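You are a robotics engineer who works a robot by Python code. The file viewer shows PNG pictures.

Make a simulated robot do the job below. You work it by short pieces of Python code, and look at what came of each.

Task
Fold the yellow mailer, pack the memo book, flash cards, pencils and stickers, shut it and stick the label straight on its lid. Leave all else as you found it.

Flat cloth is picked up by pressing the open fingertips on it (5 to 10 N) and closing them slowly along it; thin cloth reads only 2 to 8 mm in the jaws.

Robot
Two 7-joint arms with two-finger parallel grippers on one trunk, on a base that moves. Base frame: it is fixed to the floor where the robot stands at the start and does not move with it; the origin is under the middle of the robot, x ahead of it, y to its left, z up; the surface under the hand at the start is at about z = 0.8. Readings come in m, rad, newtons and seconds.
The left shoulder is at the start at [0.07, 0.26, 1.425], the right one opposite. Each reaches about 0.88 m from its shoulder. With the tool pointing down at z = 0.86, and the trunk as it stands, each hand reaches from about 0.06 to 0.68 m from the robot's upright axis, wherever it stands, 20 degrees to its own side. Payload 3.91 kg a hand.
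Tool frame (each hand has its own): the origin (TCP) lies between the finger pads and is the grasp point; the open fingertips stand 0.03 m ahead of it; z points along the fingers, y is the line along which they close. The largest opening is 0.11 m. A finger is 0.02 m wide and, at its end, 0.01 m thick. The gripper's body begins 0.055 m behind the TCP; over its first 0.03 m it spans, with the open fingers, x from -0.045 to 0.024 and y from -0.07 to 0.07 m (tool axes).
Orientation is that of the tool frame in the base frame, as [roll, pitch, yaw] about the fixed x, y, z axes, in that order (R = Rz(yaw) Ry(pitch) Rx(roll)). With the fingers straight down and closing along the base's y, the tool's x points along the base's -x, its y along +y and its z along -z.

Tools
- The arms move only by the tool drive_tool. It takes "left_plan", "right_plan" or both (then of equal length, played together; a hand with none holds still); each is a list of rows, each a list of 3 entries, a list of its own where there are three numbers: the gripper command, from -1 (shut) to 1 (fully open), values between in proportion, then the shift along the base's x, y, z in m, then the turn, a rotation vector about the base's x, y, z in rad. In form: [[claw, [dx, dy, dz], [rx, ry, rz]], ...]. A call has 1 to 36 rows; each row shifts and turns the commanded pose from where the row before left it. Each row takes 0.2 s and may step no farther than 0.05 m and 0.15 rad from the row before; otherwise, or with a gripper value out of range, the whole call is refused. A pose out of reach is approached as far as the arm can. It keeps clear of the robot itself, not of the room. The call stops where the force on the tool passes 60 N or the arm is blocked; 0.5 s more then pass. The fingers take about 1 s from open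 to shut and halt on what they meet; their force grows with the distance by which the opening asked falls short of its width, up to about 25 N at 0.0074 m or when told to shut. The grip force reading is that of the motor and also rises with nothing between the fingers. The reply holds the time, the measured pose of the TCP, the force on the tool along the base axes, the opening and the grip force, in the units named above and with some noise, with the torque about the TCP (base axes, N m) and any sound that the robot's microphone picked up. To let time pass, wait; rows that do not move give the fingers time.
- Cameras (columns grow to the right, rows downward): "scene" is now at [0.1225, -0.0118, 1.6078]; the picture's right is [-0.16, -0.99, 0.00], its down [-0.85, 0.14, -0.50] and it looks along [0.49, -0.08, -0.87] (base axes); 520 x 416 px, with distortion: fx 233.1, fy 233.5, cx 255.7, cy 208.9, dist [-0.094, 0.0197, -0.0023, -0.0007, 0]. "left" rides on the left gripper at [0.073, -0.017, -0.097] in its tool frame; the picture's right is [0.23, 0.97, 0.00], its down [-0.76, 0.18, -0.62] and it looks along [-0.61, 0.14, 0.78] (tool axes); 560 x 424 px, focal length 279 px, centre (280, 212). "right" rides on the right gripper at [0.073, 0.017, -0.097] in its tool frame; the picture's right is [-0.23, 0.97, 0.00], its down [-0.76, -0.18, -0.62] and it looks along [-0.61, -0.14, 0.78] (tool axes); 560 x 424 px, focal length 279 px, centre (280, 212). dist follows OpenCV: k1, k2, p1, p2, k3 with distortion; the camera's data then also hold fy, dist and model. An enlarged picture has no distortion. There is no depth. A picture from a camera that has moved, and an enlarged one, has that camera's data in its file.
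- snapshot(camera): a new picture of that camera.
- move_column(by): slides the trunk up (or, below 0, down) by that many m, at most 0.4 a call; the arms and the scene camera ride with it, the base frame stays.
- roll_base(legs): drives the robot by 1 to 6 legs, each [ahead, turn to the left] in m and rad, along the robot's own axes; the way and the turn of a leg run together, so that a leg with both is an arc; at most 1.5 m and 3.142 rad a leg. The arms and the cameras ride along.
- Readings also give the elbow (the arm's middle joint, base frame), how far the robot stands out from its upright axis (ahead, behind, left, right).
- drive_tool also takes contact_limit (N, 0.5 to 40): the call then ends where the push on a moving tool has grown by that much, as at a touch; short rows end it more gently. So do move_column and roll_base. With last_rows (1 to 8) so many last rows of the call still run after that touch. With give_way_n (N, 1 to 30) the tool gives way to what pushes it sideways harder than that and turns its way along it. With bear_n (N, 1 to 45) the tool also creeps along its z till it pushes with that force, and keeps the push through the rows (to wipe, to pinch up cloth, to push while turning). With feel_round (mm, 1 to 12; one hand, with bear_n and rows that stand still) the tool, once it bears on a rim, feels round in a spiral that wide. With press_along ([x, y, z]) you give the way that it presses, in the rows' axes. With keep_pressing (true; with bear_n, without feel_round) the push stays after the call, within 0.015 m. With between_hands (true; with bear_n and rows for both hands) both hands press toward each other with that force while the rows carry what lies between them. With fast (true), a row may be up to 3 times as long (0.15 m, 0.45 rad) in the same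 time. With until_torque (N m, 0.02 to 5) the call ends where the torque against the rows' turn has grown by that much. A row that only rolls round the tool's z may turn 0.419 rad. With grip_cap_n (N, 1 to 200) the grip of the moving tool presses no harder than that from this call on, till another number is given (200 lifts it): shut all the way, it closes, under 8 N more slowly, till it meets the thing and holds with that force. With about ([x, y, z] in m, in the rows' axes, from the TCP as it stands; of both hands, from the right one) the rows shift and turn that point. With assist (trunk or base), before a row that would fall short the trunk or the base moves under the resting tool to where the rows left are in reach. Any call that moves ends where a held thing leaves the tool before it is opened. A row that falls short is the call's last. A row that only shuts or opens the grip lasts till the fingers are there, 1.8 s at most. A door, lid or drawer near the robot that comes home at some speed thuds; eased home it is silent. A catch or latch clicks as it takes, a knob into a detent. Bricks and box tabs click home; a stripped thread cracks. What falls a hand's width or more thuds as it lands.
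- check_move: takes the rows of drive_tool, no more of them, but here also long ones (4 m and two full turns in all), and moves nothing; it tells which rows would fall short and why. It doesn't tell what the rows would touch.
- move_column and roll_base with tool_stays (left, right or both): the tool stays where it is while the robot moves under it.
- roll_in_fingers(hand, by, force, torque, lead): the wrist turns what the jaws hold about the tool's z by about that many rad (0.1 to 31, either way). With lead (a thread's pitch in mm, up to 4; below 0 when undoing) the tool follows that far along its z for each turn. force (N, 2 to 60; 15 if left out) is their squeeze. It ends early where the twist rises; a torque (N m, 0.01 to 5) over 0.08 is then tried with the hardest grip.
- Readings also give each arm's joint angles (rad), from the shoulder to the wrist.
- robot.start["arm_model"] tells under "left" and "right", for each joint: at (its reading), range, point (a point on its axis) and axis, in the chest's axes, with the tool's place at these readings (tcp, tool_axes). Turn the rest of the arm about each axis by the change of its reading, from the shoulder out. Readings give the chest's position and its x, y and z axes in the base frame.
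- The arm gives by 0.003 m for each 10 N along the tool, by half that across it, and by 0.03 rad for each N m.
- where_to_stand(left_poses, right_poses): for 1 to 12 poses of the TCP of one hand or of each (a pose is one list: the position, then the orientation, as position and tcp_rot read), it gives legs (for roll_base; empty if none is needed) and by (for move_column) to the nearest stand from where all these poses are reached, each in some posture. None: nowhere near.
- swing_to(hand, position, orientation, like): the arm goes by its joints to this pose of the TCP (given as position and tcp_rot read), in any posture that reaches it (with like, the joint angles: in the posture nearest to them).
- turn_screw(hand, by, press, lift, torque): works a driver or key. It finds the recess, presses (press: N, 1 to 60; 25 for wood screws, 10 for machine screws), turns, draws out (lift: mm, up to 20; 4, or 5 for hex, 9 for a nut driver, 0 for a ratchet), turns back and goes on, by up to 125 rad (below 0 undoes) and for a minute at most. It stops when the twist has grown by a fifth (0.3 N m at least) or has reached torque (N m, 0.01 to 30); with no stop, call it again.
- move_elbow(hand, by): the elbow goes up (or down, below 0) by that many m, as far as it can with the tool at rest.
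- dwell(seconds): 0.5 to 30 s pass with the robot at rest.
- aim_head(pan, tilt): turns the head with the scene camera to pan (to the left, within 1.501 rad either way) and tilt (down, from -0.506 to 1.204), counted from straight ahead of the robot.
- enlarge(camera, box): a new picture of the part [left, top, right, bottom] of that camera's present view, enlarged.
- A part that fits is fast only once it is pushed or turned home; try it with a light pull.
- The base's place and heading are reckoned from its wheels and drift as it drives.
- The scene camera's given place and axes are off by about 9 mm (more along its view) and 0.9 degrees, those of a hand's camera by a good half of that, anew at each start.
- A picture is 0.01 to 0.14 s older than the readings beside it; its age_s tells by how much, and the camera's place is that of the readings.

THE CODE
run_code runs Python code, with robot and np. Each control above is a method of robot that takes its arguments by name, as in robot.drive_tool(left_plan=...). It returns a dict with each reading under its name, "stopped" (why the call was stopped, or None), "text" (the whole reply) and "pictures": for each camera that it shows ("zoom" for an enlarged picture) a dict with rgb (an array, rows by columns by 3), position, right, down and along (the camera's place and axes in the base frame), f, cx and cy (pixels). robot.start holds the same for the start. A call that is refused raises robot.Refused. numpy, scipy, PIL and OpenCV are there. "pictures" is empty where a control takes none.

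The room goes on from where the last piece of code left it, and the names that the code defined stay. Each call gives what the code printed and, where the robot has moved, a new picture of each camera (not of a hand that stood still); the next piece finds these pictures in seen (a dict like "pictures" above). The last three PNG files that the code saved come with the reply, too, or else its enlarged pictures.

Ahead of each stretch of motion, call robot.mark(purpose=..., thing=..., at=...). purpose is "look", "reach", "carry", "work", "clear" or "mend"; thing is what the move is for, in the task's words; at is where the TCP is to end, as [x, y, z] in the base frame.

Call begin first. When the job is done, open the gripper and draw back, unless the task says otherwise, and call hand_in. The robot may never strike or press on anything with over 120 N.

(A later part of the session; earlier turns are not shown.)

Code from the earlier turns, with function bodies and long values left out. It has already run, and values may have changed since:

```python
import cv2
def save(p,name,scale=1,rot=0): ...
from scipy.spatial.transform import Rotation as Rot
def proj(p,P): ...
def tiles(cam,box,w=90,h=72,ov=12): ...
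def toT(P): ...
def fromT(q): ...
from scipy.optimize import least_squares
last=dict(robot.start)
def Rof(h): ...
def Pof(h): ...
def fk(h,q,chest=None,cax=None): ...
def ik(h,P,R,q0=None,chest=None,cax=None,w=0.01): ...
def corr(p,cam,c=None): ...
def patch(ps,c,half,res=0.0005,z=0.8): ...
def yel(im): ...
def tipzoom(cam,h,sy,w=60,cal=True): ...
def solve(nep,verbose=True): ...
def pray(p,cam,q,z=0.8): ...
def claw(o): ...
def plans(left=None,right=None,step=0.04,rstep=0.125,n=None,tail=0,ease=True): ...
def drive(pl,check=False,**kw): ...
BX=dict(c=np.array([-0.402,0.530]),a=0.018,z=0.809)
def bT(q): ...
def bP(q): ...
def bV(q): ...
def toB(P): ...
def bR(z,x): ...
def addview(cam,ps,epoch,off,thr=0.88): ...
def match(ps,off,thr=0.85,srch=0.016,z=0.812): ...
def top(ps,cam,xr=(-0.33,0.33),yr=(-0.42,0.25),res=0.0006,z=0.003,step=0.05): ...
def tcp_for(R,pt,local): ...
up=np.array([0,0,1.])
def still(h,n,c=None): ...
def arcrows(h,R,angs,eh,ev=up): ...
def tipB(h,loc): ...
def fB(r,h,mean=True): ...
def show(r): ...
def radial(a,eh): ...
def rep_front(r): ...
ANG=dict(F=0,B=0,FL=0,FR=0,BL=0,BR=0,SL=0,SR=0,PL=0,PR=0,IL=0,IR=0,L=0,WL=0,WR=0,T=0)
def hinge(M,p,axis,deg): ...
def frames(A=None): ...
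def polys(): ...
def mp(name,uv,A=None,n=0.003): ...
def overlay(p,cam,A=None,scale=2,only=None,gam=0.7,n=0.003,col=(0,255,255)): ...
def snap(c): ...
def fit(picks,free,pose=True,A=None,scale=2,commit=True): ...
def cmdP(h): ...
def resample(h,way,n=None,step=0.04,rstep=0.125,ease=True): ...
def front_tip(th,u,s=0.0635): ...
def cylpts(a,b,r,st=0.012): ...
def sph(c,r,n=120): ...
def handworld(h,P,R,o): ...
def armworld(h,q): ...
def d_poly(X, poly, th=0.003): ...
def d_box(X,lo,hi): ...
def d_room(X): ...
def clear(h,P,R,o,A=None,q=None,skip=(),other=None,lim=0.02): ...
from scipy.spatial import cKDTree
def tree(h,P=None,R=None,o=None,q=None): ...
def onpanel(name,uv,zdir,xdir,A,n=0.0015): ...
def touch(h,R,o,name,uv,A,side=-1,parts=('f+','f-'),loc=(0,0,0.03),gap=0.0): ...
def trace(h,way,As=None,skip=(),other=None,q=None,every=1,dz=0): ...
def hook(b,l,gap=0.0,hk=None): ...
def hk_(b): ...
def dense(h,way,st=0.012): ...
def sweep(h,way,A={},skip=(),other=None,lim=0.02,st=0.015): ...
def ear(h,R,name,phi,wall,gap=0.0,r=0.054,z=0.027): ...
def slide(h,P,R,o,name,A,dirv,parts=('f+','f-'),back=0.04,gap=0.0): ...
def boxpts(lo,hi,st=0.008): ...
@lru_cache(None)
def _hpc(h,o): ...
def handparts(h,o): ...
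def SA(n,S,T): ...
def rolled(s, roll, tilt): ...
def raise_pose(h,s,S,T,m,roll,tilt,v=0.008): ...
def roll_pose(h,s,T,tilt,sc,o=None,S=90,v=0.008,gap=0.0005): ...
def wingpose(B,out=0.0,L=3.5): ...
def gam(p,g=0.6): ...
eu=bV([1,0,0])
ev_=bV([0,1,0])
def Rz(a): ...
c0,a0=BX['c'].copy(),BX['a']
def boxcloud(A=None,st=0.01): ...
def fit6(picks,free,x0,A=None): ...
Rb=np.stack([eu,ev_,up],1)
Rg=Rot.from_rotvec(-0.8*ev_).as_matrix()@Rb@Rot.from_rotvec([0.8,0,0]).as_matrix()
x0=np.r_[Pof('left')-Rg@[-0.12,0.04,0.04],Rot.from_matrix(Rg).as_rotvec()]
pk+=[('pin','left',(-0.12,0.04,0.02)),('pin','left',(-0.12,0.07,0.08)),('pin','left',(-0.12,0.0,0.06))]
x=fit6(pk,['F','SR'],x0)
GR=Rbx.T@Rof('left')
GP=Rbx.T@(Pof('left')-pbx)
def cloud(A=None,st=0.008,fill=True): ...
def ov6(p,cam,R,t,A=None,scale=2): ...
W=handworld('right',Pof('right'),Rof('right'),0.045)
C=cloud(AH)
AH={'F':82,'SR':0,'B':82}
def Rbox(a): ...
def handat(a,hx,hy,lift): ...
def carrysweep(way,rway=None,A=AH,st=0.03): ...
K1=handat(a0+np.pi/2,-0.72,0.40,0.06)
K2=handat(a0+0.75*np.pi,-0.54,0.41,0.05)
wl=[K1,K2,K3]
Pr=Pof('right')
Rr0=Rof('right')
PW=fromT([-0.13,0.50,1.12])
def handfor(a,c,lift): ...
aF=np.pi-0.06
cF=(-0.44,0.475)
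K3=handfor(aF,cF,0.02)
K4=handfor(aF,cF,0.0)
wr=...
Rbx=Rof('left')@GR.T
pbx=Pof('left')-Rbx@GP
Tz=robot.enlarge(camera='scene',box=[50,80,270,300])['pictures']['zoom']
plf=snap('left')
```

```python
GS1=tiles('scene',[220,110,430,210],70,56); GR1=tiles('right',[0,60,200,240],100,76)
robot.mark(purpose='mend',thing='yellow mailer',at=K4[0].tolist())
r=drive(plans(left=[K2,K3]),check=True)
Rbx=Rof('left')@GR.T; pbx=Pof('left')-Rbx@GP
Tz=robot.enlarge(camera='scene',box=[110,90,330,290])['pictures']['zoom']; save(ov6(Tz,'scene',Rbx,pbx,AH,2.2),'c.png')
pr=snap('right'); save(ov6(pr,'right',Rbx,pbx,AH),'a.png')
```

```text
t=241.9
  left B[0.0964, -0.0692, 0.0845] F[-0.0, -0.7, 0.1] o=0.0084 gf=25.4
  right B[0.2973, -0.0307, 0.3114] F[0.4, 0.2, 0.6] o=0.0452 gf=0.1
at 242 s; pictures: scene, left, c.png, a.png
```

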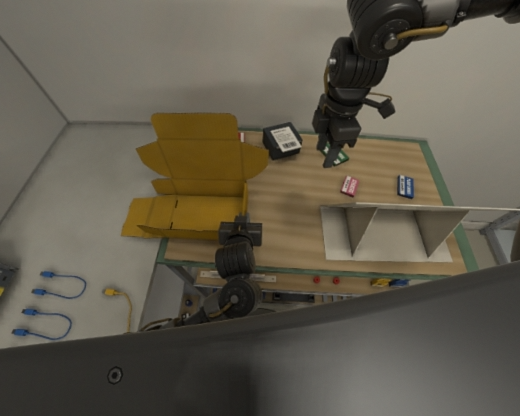

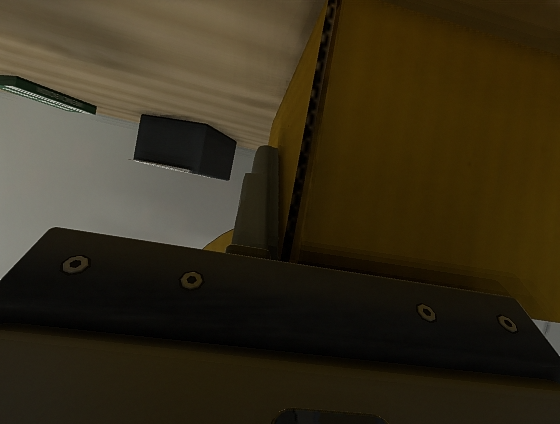

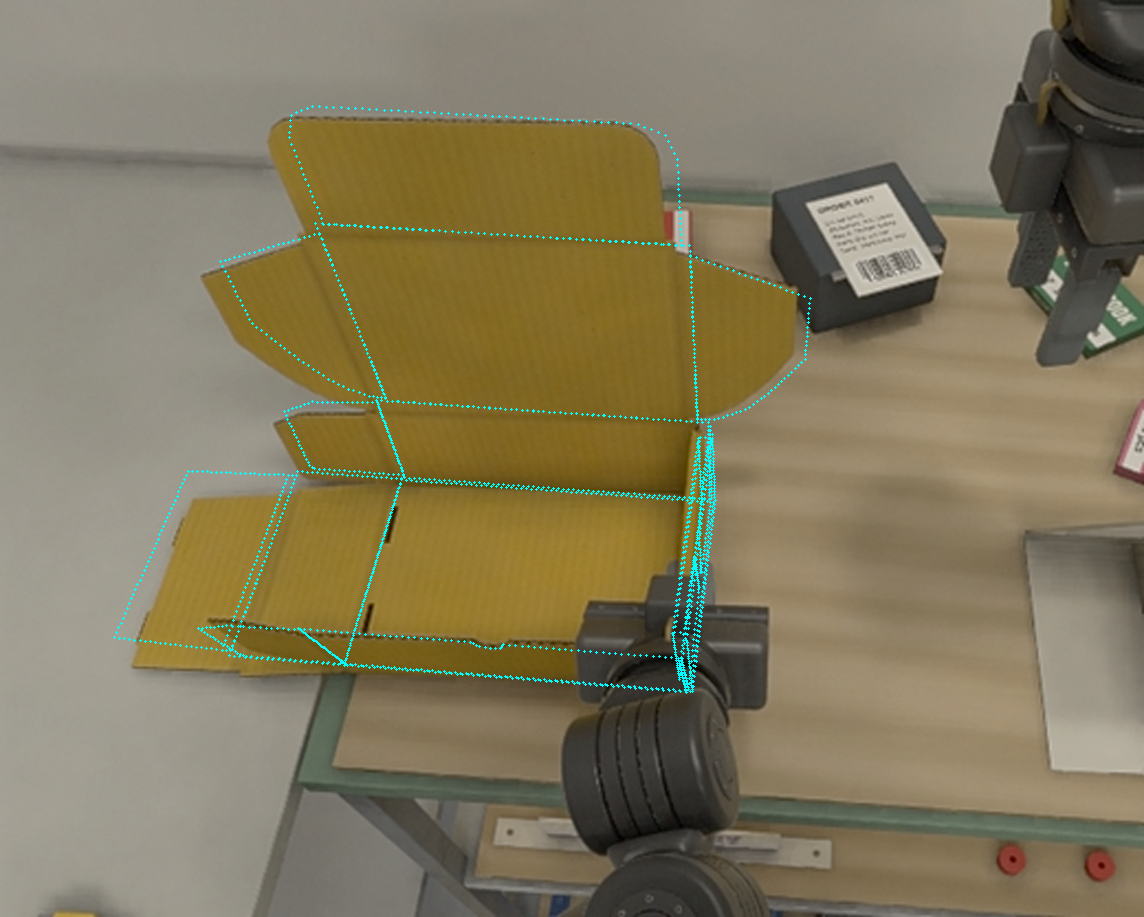

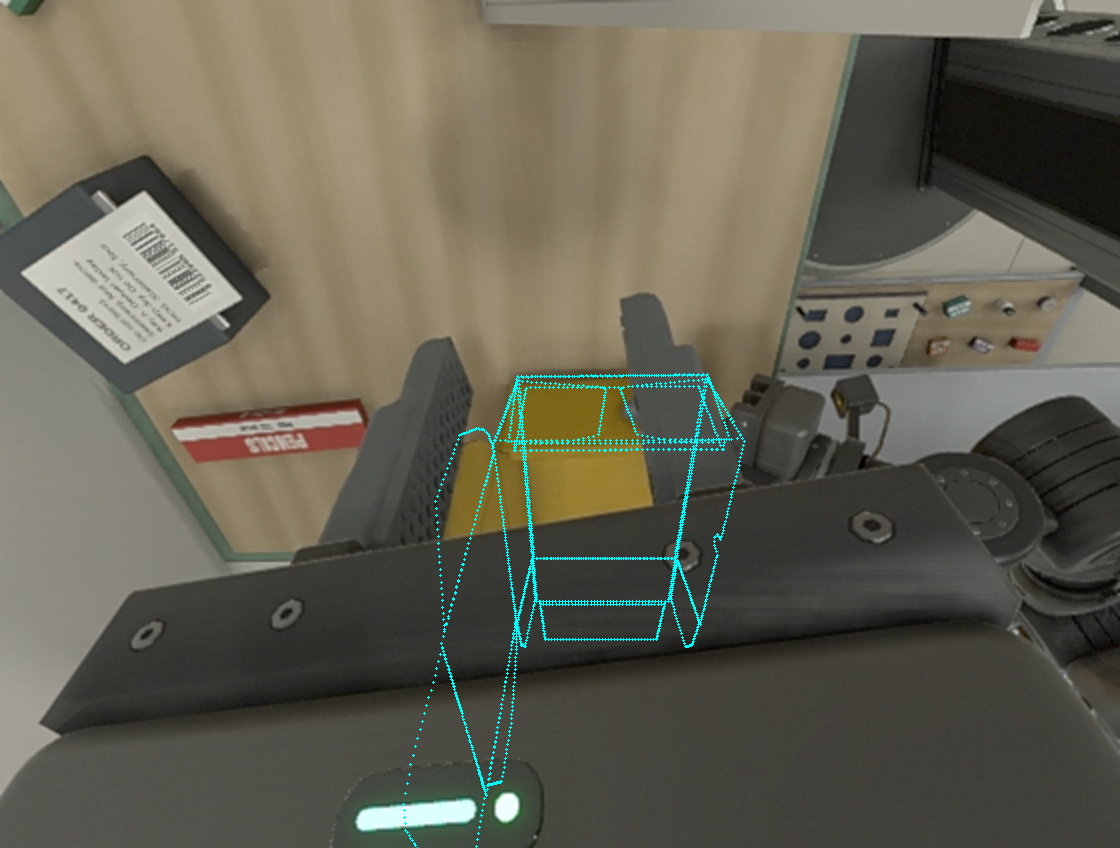

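```python
# take out the slight list (left end low) on the way down
Rb4=Rbox(aF); Rfix=Rot.from_rotvec(-0.03*Rb4[:,1]).as_matrix()
r=drive(plans(left=[(K4[0]+0.008*up,Rfix@K4[1],None,2),(K4[0]-0.006*up,Rfix@K4[1],None,4)],ease=False),contact_limit=3)
r=drive({'left_plan':still('left',1,claw(0.04))+still('left',1,claw(0.04))})
BX['a']=aF; BX['c']=np.array(cF); eu=bV([1,0,0]); ev_=bV([0,1,0])
ANG.update(F=82,B=82,L=0)
Tz=robot.enlarge(camera='scene',box=[110,90,330,290])['pictures']['zoom']; save(overlay(Tz,'scene'),'c.png')
plf=snap('left'); save(overlay(plf,'left'),'b.png')
```

```text
t=243.7 STOP: stopped in row 6 (left hand): the force on the tool changed by as much as was asked; the commanded pose now lies on the row's line, as far along as th
  left B[0.0965, -0.0679, 0.0646] F[0.1, -0.0, 1.5] o=0.0084 gf=24.8
  right B[0.2988, -0.0304, 0.3112] F[-0.1, 0.6, 0.7] o=0.0452 gf=0.1
t=244.6
  left B[0.0965, -0.0679, 0.0647] F[0.0, 0.6, 2.0] o=0.0407 gf=0.2
  right B[0.2987, -0.0307, 0.3114] F[-0.0, 0.1, -0.0] o=0.0452 gf=0.0
at 245 s; pictures: scene, left, c.png, b.png
```

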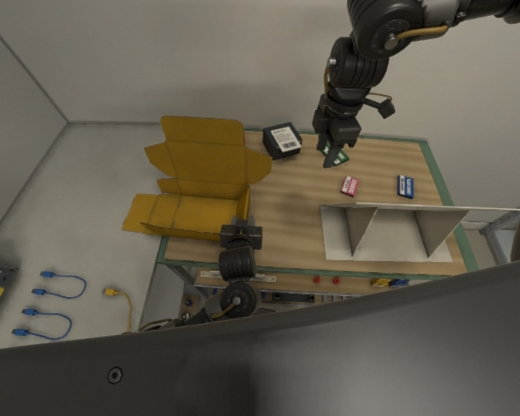

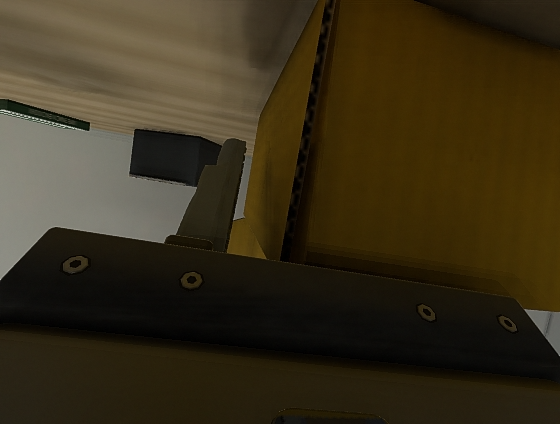

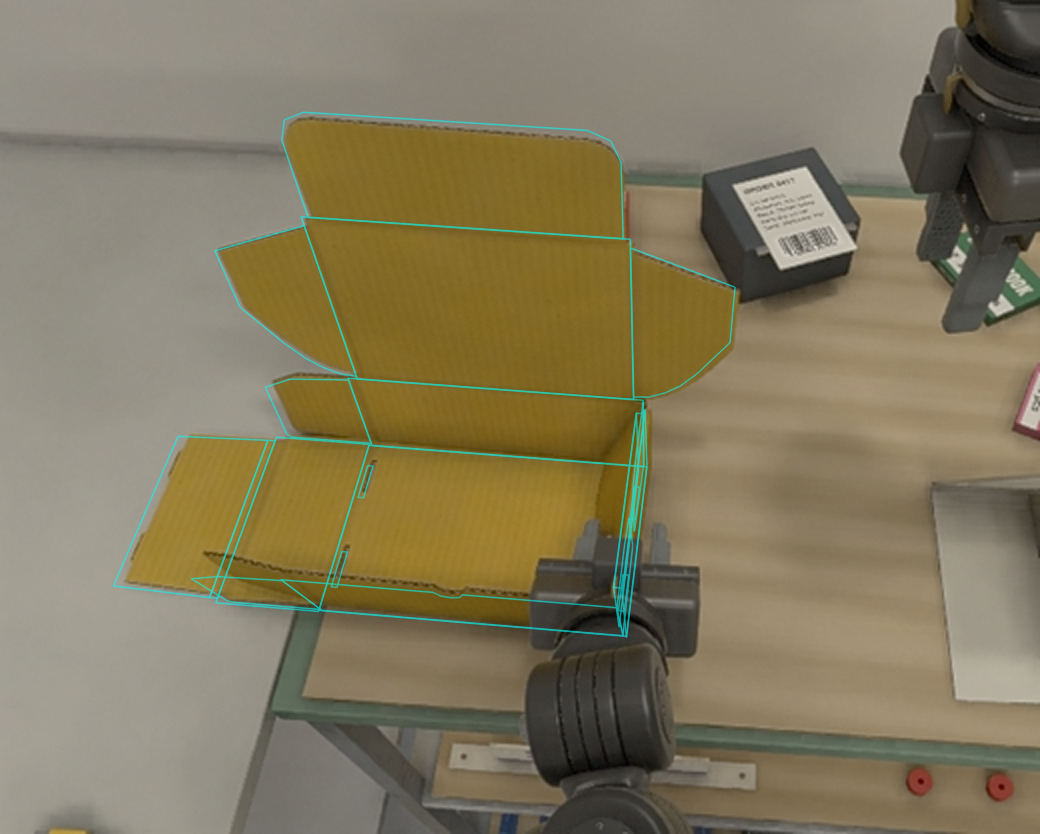

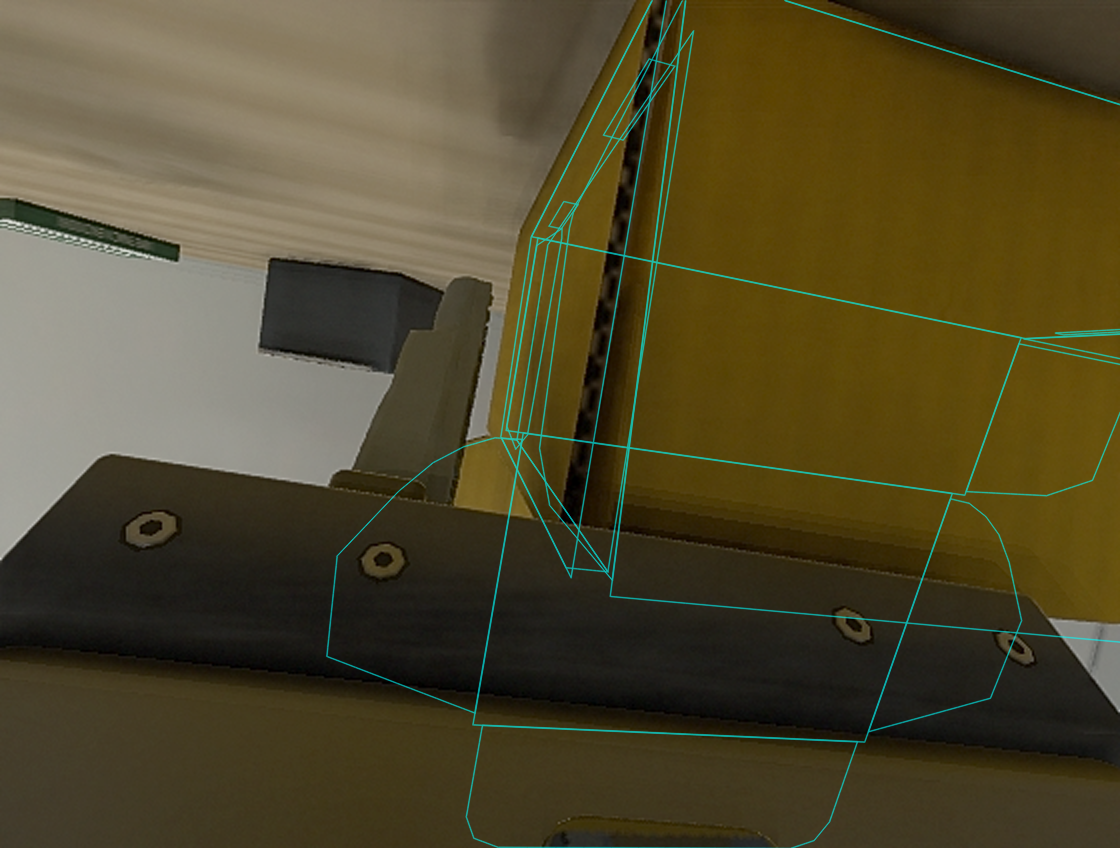

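```python
z=robot.enlarge(camera='scene',box=[215,175,275,235])['pictures']['zoom']; save(gam(z,0.6),'c.png',2)
z2=robot.enlarge(camera='right',box=[230,170,350,270])['pictures']['zoom']; save(gam(z2,0.7),'a.png',1.8)
z3=robot.enlarge(camera='scene',box=[115,175,215,255])['pictures']['zoom']; save(overlay(z3,'scene'),'b.png')
```

```text
at 245 s; pictures: c.png, a.png, b.png
```

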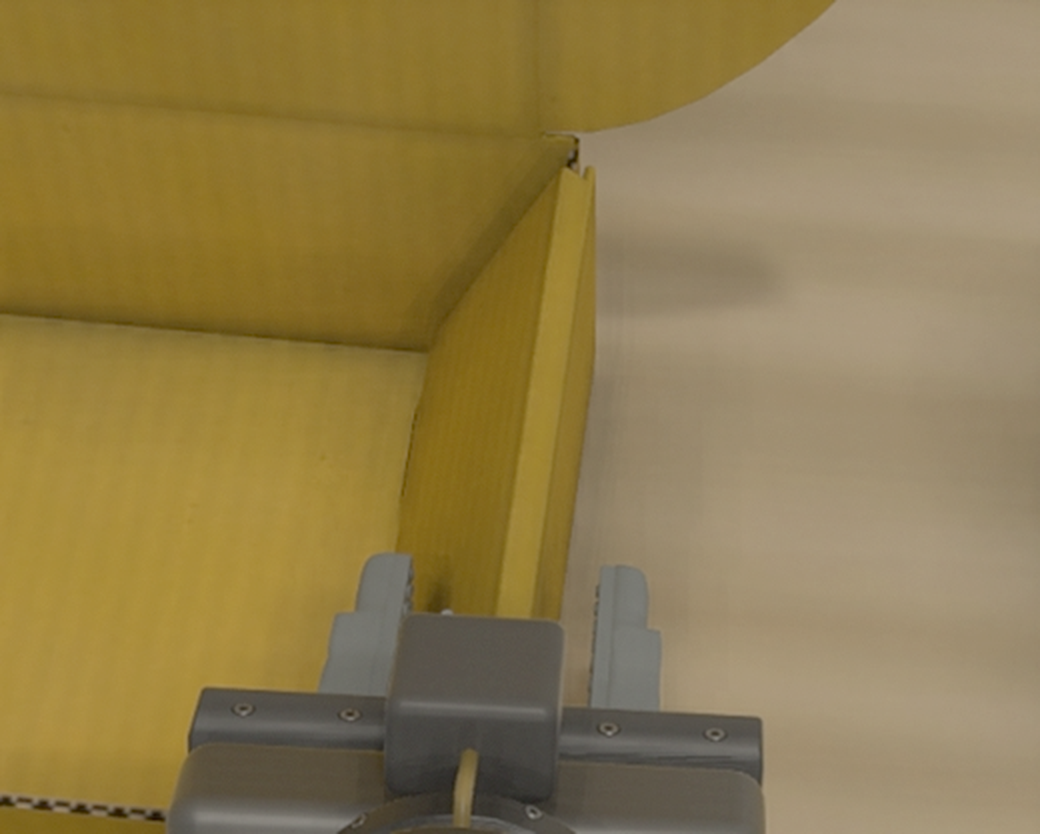

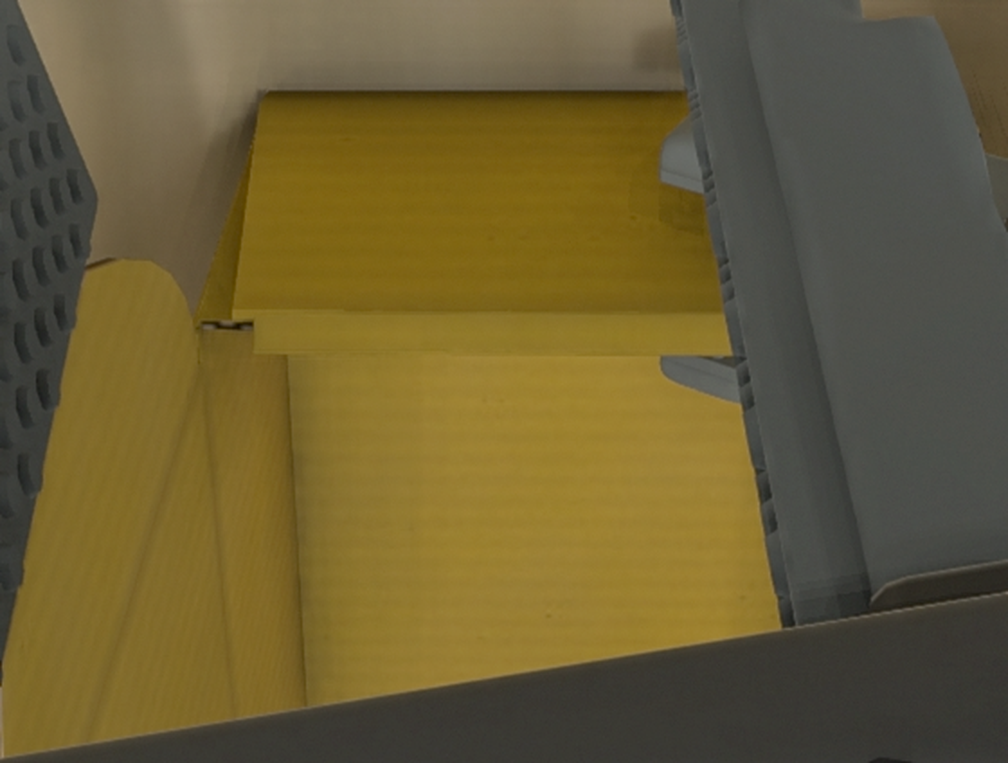

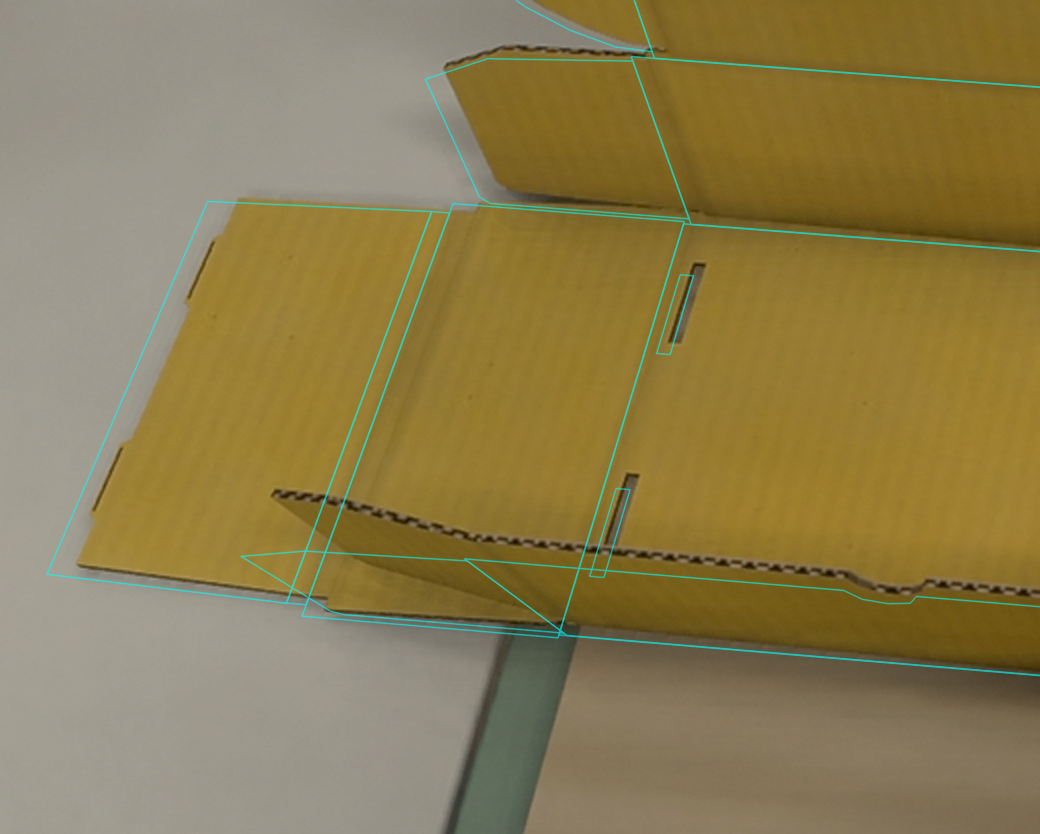

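```python
def sc(px,s): return (np.array(px)+0.5)*2/s-0.5
pk=[(z3,'scene',n,uv,px) for n,uv,px in [('base',(0.119,-0.058),(693,263)),('base',(0.1143,-0.026),(681,343)),('base',(0.119,0.026),(627,474)),('IR',(0.2935,-0.073),(240,198)),('IR',(0.2935,0.073),(78,565)),('SR',(0.207,-0.08),(478,205)),('SR',(0.207,0.08),(326,608)),('FR',(0.195,0.1435),(274,492)),('F',(0,0.151),(890,588)),('BR',(0.195,-0.1435),(444,68)),('BR',(0.195,-0.085),(497,185))]]
pk+=[(z,'scene','SL',(-0.207,-0.08),(592,168),0.0015),(z,'scene','B',(-0.1205,-0.1615),(574,138),0.0015),(z,'scene','IL',(-0.2935,-0.073),(440,325),0.0),(z,'scene','PL',(-0.2135,-0.076),(565,168),0.0)]
pk+=[(z2,'right','SL',(-0.1232,-0.08),sc((263,92),1.8),0.0),(z2,'right','SL',(-0.207,-0.08),sc((234,310),1.8),0.0),(z2,'right','PL',(-0.2135,-0.076),sc((255,352),1.8),0.0)]
fit(pk,['F','B','SR','FR','SL','PL','IL'],A={'PL':55,'IL':105})
print(BX, 'left TCP',toB(Pof('left')))
save(overlay(z,'scene',n=0.0015),'c.png'); save(overlay(z2,'right',n=0.0015),'a.png')
```

```text
shift mm [1.627 2.369] turn deg -1.14 {'F': 83.7, 'B': 83.4, 'SR': -4.4, 'FR': 10.4, 'SL': 91.0, 'PL': 36.5, 'IL': 121.7} res [0.4 0.3 0.8 0.9 0.5 1.1 1.5 1.  0.  0.9 0.7 1.1 0.3 2.  0.7 3.5 0.3 0.6]
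{'c': array([-0.438,  0.477]), 'a': np.float64(3.061622921043466), 'z': 0.809} left TCP [-0.119  0.035  0.065]
at 245 s; pictures: c.png, a.png
```

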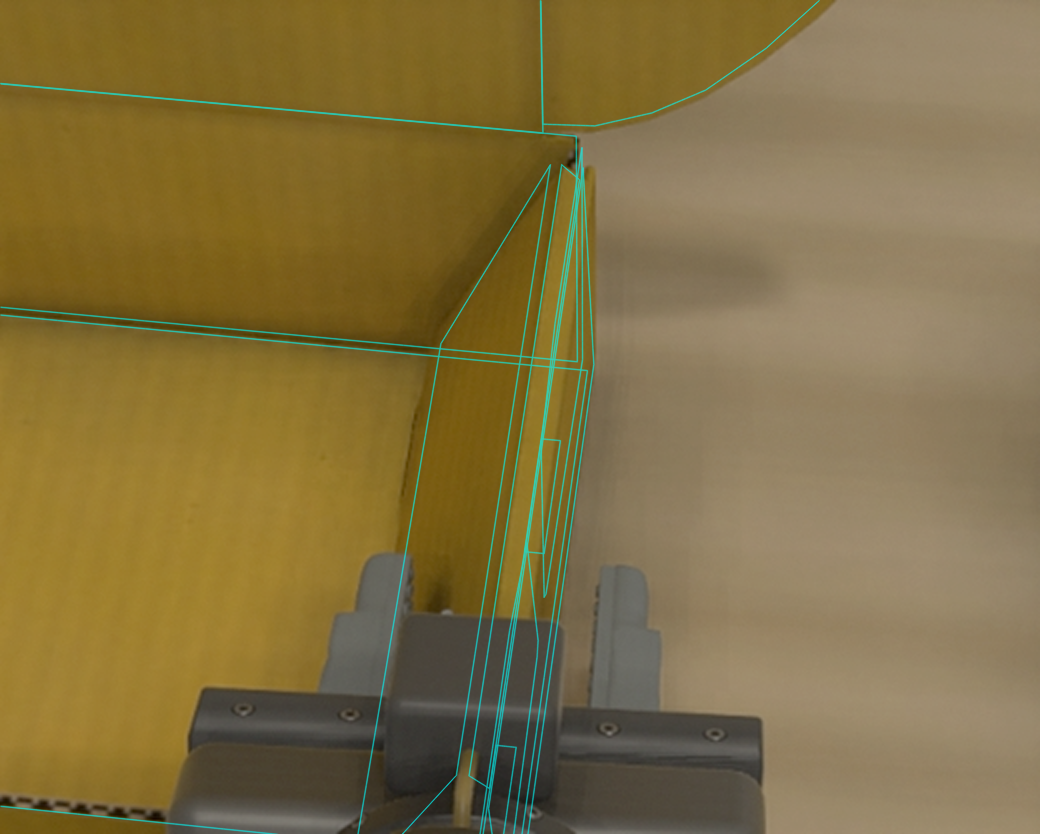

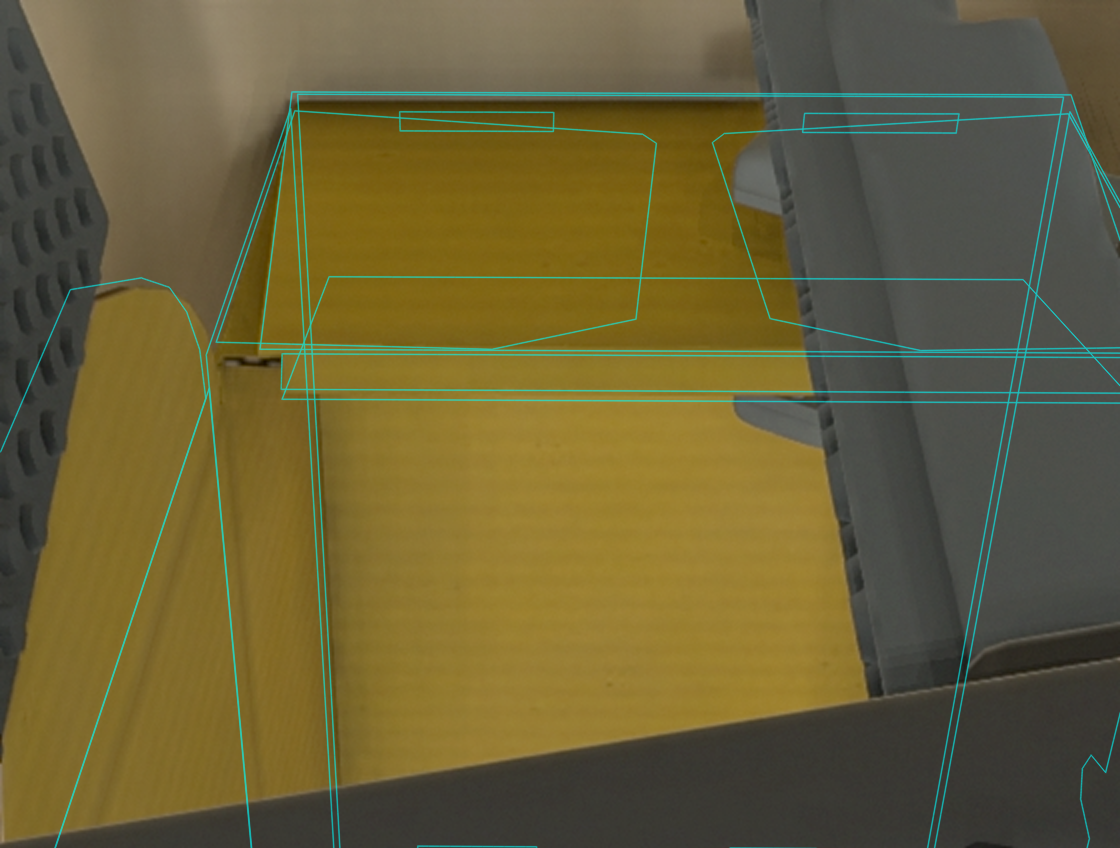

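```python
eu=bV([1,0,0]); ev_=bV([0,1,0])
RRv=bR([0,0,-1],[-1,0,0])     # camera to the robot's right
Pp=bP([-0.1185,-0.004,0.03+0.093])
wr=[(Pp+bV([-0.07,0.01,0.09]),RRv,claw(0.01)),(Pp+0.025*up,RRv,-1),(Pp+0.008*up,RRv,-1,1)]
sweep('right',wr,other=tree('left'),lim=0.03)
robot.mark(purpose='mend',thing='side wall of the yellow mailer',at=Pp.tolist())
pl=plans(right=wr,tail=1); n=len(pl['right_plan'])
pl['left_plan']=[[float(c),[0,0,0],[0,0,0]] for c in np.interp(np.arange(n),[0,n-4],[claw(0.036),claw(0.0075)])]
r=drive(pl,check=True)
z=robot.enlarge(camera='scene',box=[215,175,275,235])['pictures']['zoom']; save(gam(z,0.6),'c.png',2)
pr=snap('right'); save(overlay(pr,'right',{'PL':45,'IL':135},only=('SL','PL','B','base')),'a.png')
```

```text
right ik 0.000 q [ 1.63  0.01 -2.07  1.62 -1.07  0.04  1.87] [(7, 'f+', 'PL', 'seg2'), (7, 'f-', 'PL', 'seg2'), (8, 'f+', 'IL', 'seg2'), (8, 'f-', 'IL', 'seg2'), (14, 'f+', 'SL', 'seg2'), (14, 'f-', 'SL', 'seg2')]
t=247.7
  left B[-0.1173, 0.0357, 0.0636] F[0.6, 0.7, -0.2] o=0.0097 gf=7.2
  right B[-0.1171, -0.0015, 0.1301] F[0.2, 0.1, 0.1] o=0.0000 gf=18.9
at 248 s; pictures: scene, right, left, c.png, a.png
```

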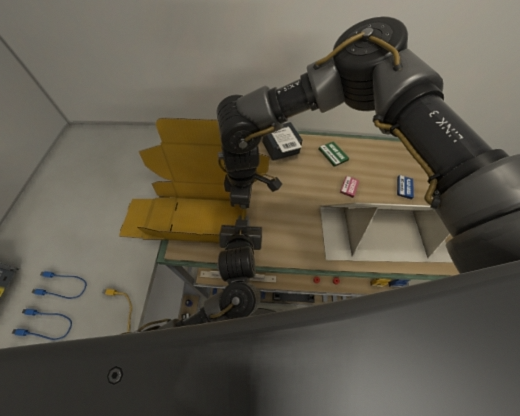

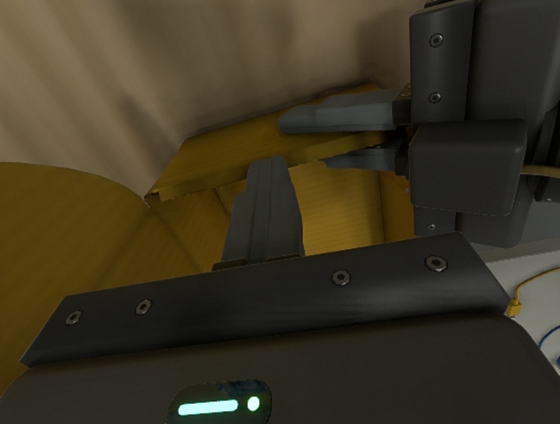

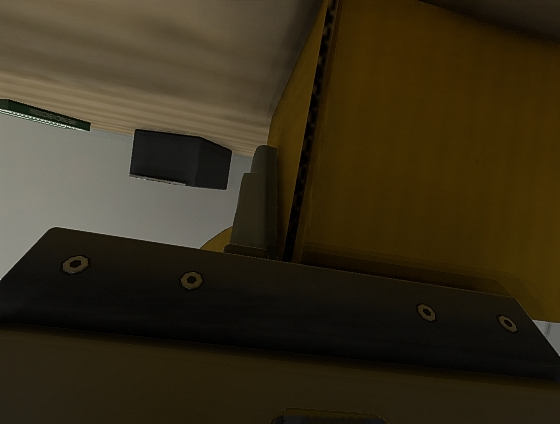

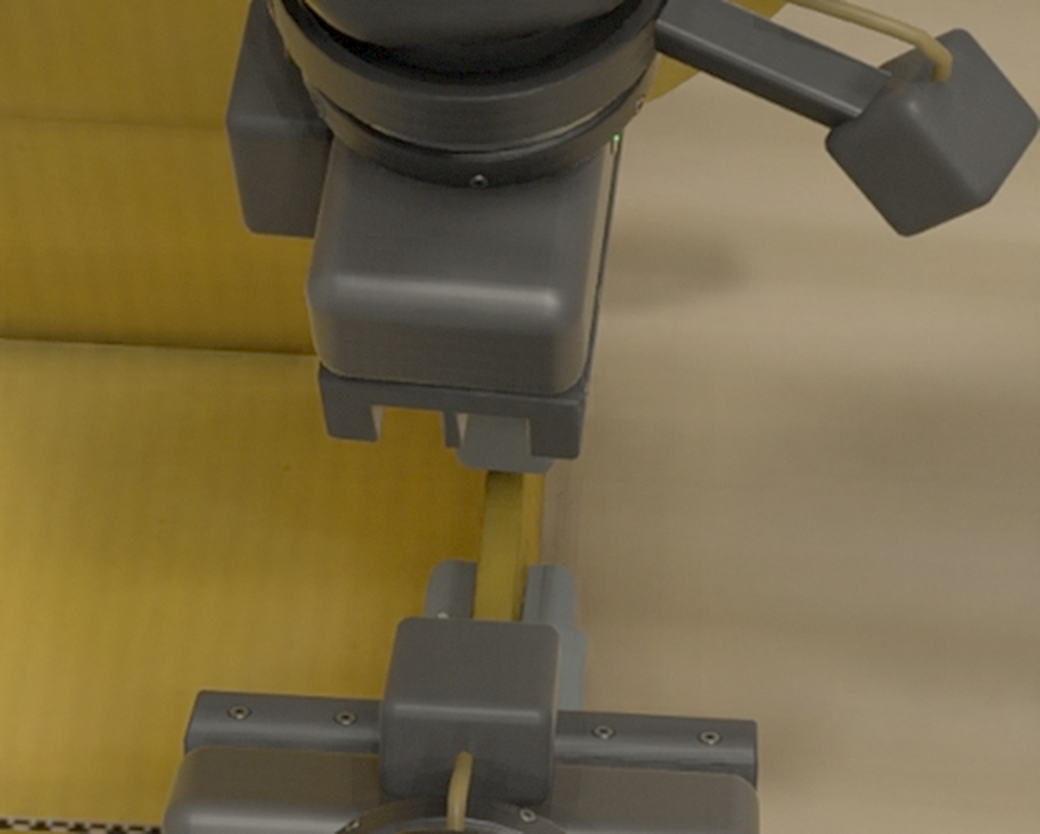

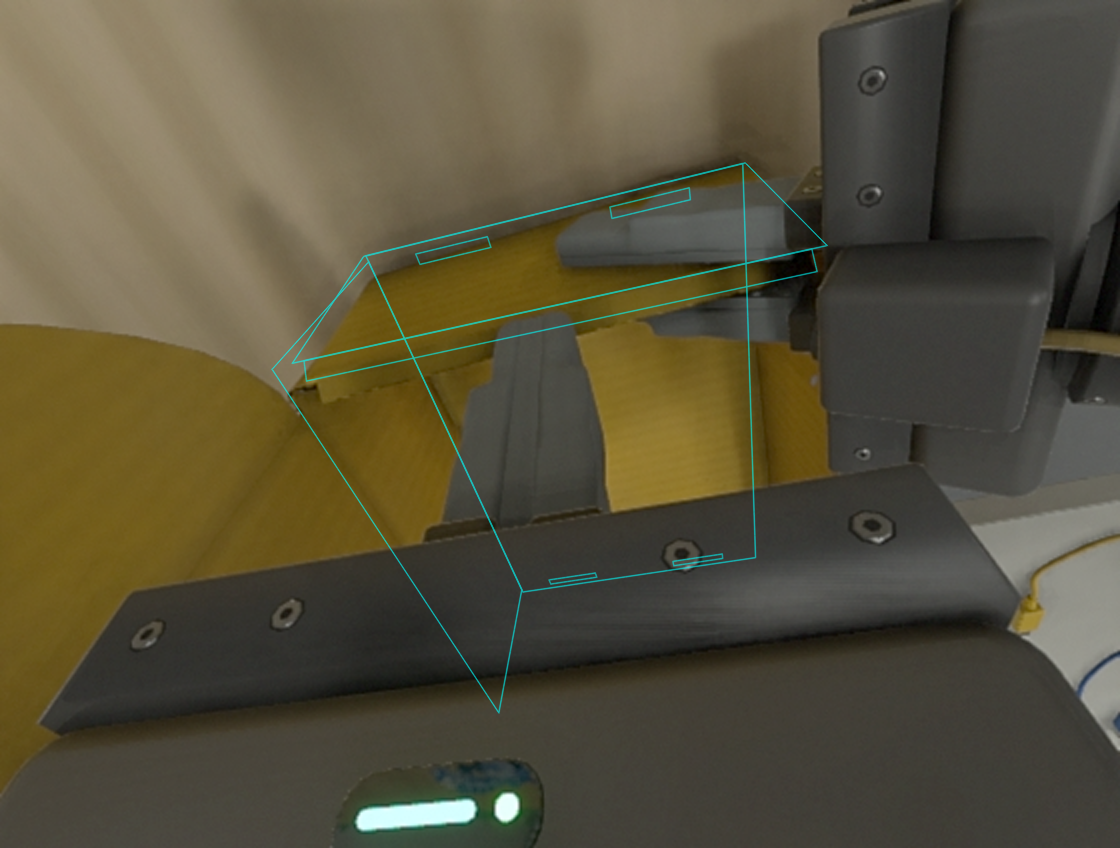

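```python
robot.mark(purpose='work',thing='side wall of the yellow mailer',at=bP([-0.115,-0.002,0.117]).tolist())
r=drive({'right_plan':[[-1,bV([0.002,0,-0.003]).tolist(),[0,0,0]]]+[[-1,[0,0,-0.002],[0,0,0]]]*10},contact_limit=28)
print(r['text'][-400:])
z=robot.enlarge(camera='scene',box=[215,175,275,235])['pictures']['zoom']; save(gam(z,0.6),'c.png',2)
zr=robot.enlarge(camera='right',box=[130,110,290,230])['pictures']['zoom']; save(gam(zr,0.6),'a.png',2)
```

```text
t=250.1
  left B[-0.1158, 0.0356, 0.0637] F[1.4, -4.3, 0.4] o=0.0096 gf=6.4
  right B[-0.1158, -0.0039, 0.119] F[-3.5, 2.2, 25.9] o=0.0000 gf=19.3
843]
right_elbow: [0.4572, -0.1761, 1.3066]
right joints allow a turn about the tool's z of: [1.222, -5.061]
trunk travel left (down, up): [-0.819, 0.121]
robot x, y, heading: [0.1505, 0.2194, -0.434]
stands out: [0.539, 0.284, 0.325, 0.328]
chest position: [0.146, 0.2212, 1.3101]
chest axes: [[0.9082, -0.4185, 0.0018], [0.4185, 0.9082, 0.0], [-0.0017, 0.0007, 1.0]]
head pan, tilt: [-0.162, 1.045]
at 251 s; pictures: scene, right, c.png, a.png
```

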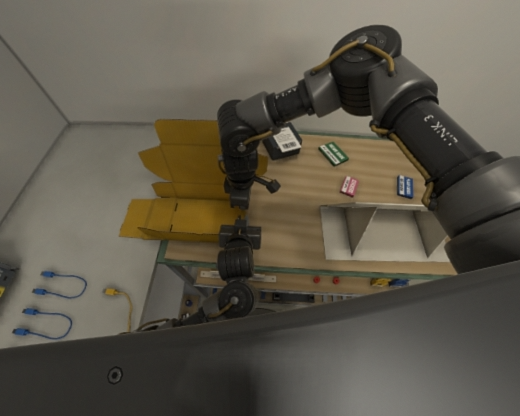

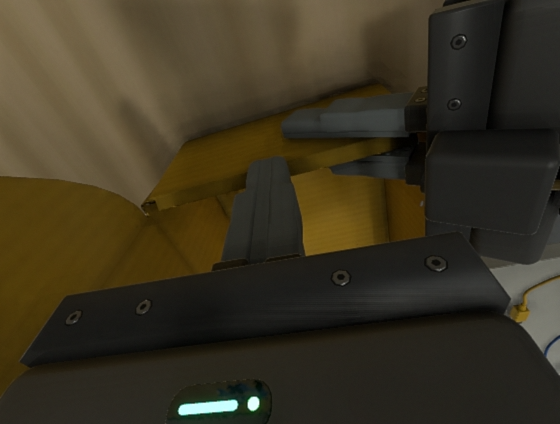

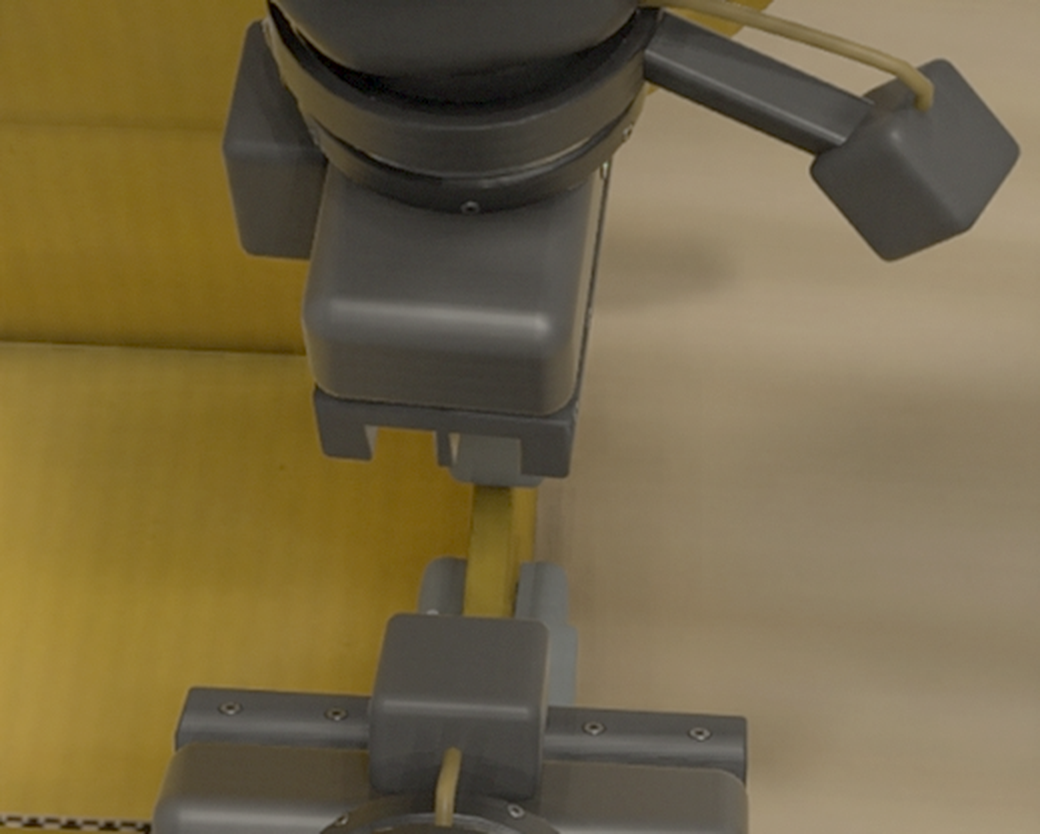

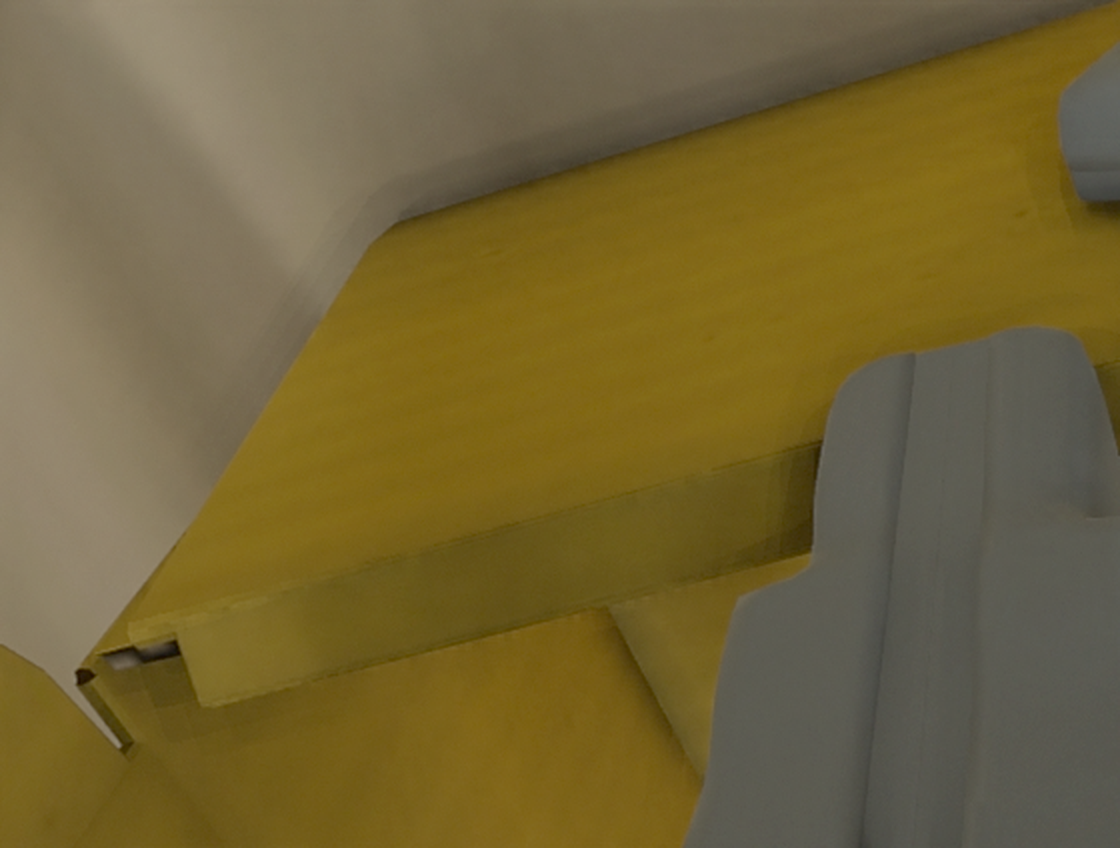

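```python
r=drive({'right_plan':[[-1,[0,0,-0.0015],[0,0,0]]]*5+still('right',2)},contact_limit=19)
zr=robot.enlarge(camera='right',box=[130,110,290,230])['pictures']['zoom']; save(gam(zr,0.6),'a.png',2)
```

```text
t=252.3
  left B[-0.1155, 0.0357, 0.0636] F[2.7, -5.2, -0.3] o=0.0098 gf=7.3
  right B[-0.1148, -0.0046, 0.1167] F[-2.3, 0.1, 41.2] o=0.0000 gf=18.9
at 253 s; pictures: scene, a.png
```

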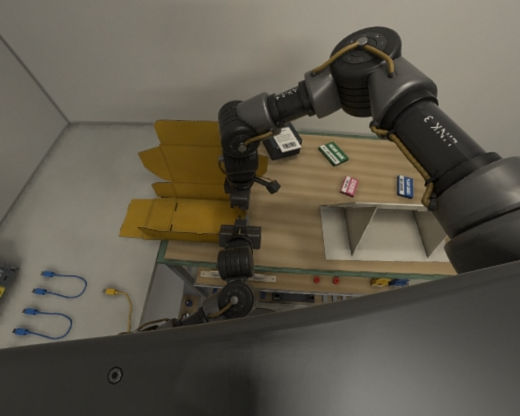

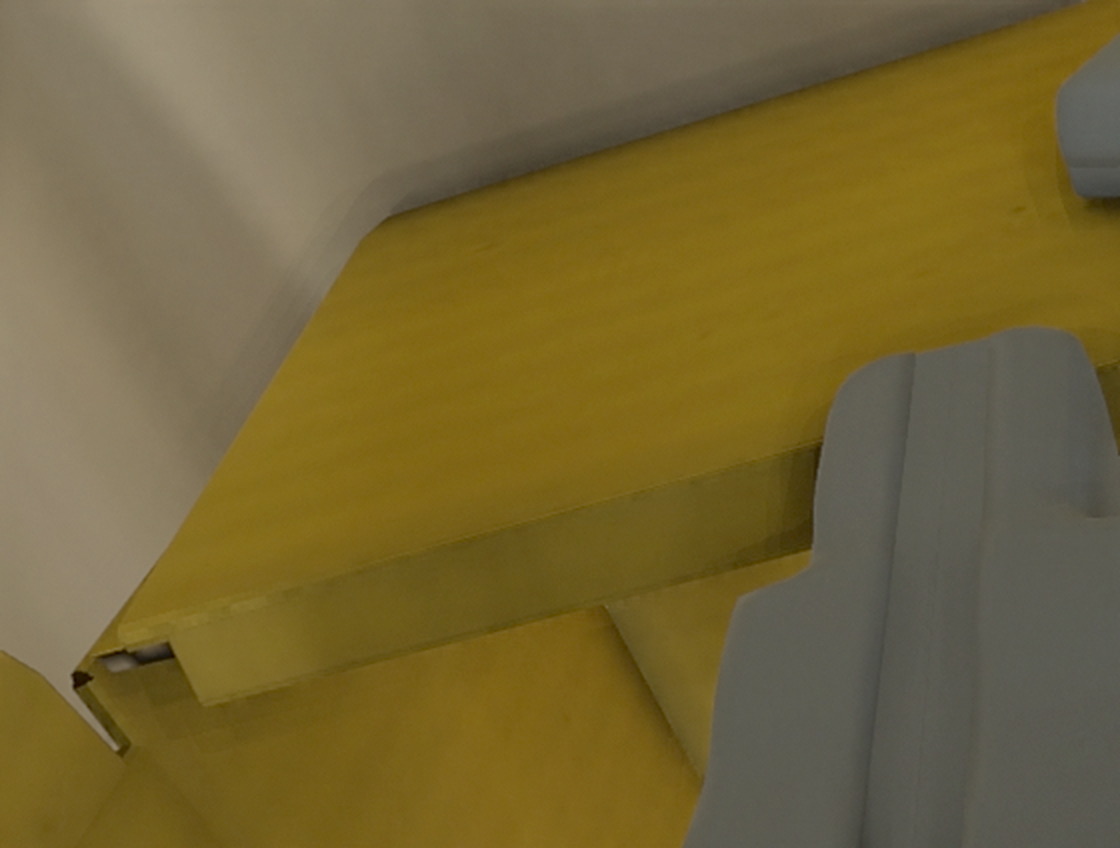

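```python
r=drive({'left_plan':still('left',4,-1)})
zr=robot.enlarge(camera='right',box=[130,110,290,230])['pictures']['zoom']; save(gam(zr,0.6),'a.png',2)
z=robot.enlarge(camera='scene',box=[220,195,265,231])['pictures']['zoom']; save(gam(z,0.6),'c.png',2)
zl=robot.enlarge(camera='left',box=[230,0,400,280])['pictures']['zoom']; save(gam(zl,0.5),'b.png',2)
```

```text
t=254.4
  left B[-0.1159, 0.0357, 0.0636] F[1.2, -4.9, -0.0] o=0.0093 gf=24.1
  right B[-0.1156, -0.002, 0.1166] F[-1.8, -0.0, 38.1] o=0.0000 gf=19.0
at 254 s; pictures: scene, a.png, c.png, b.png
```

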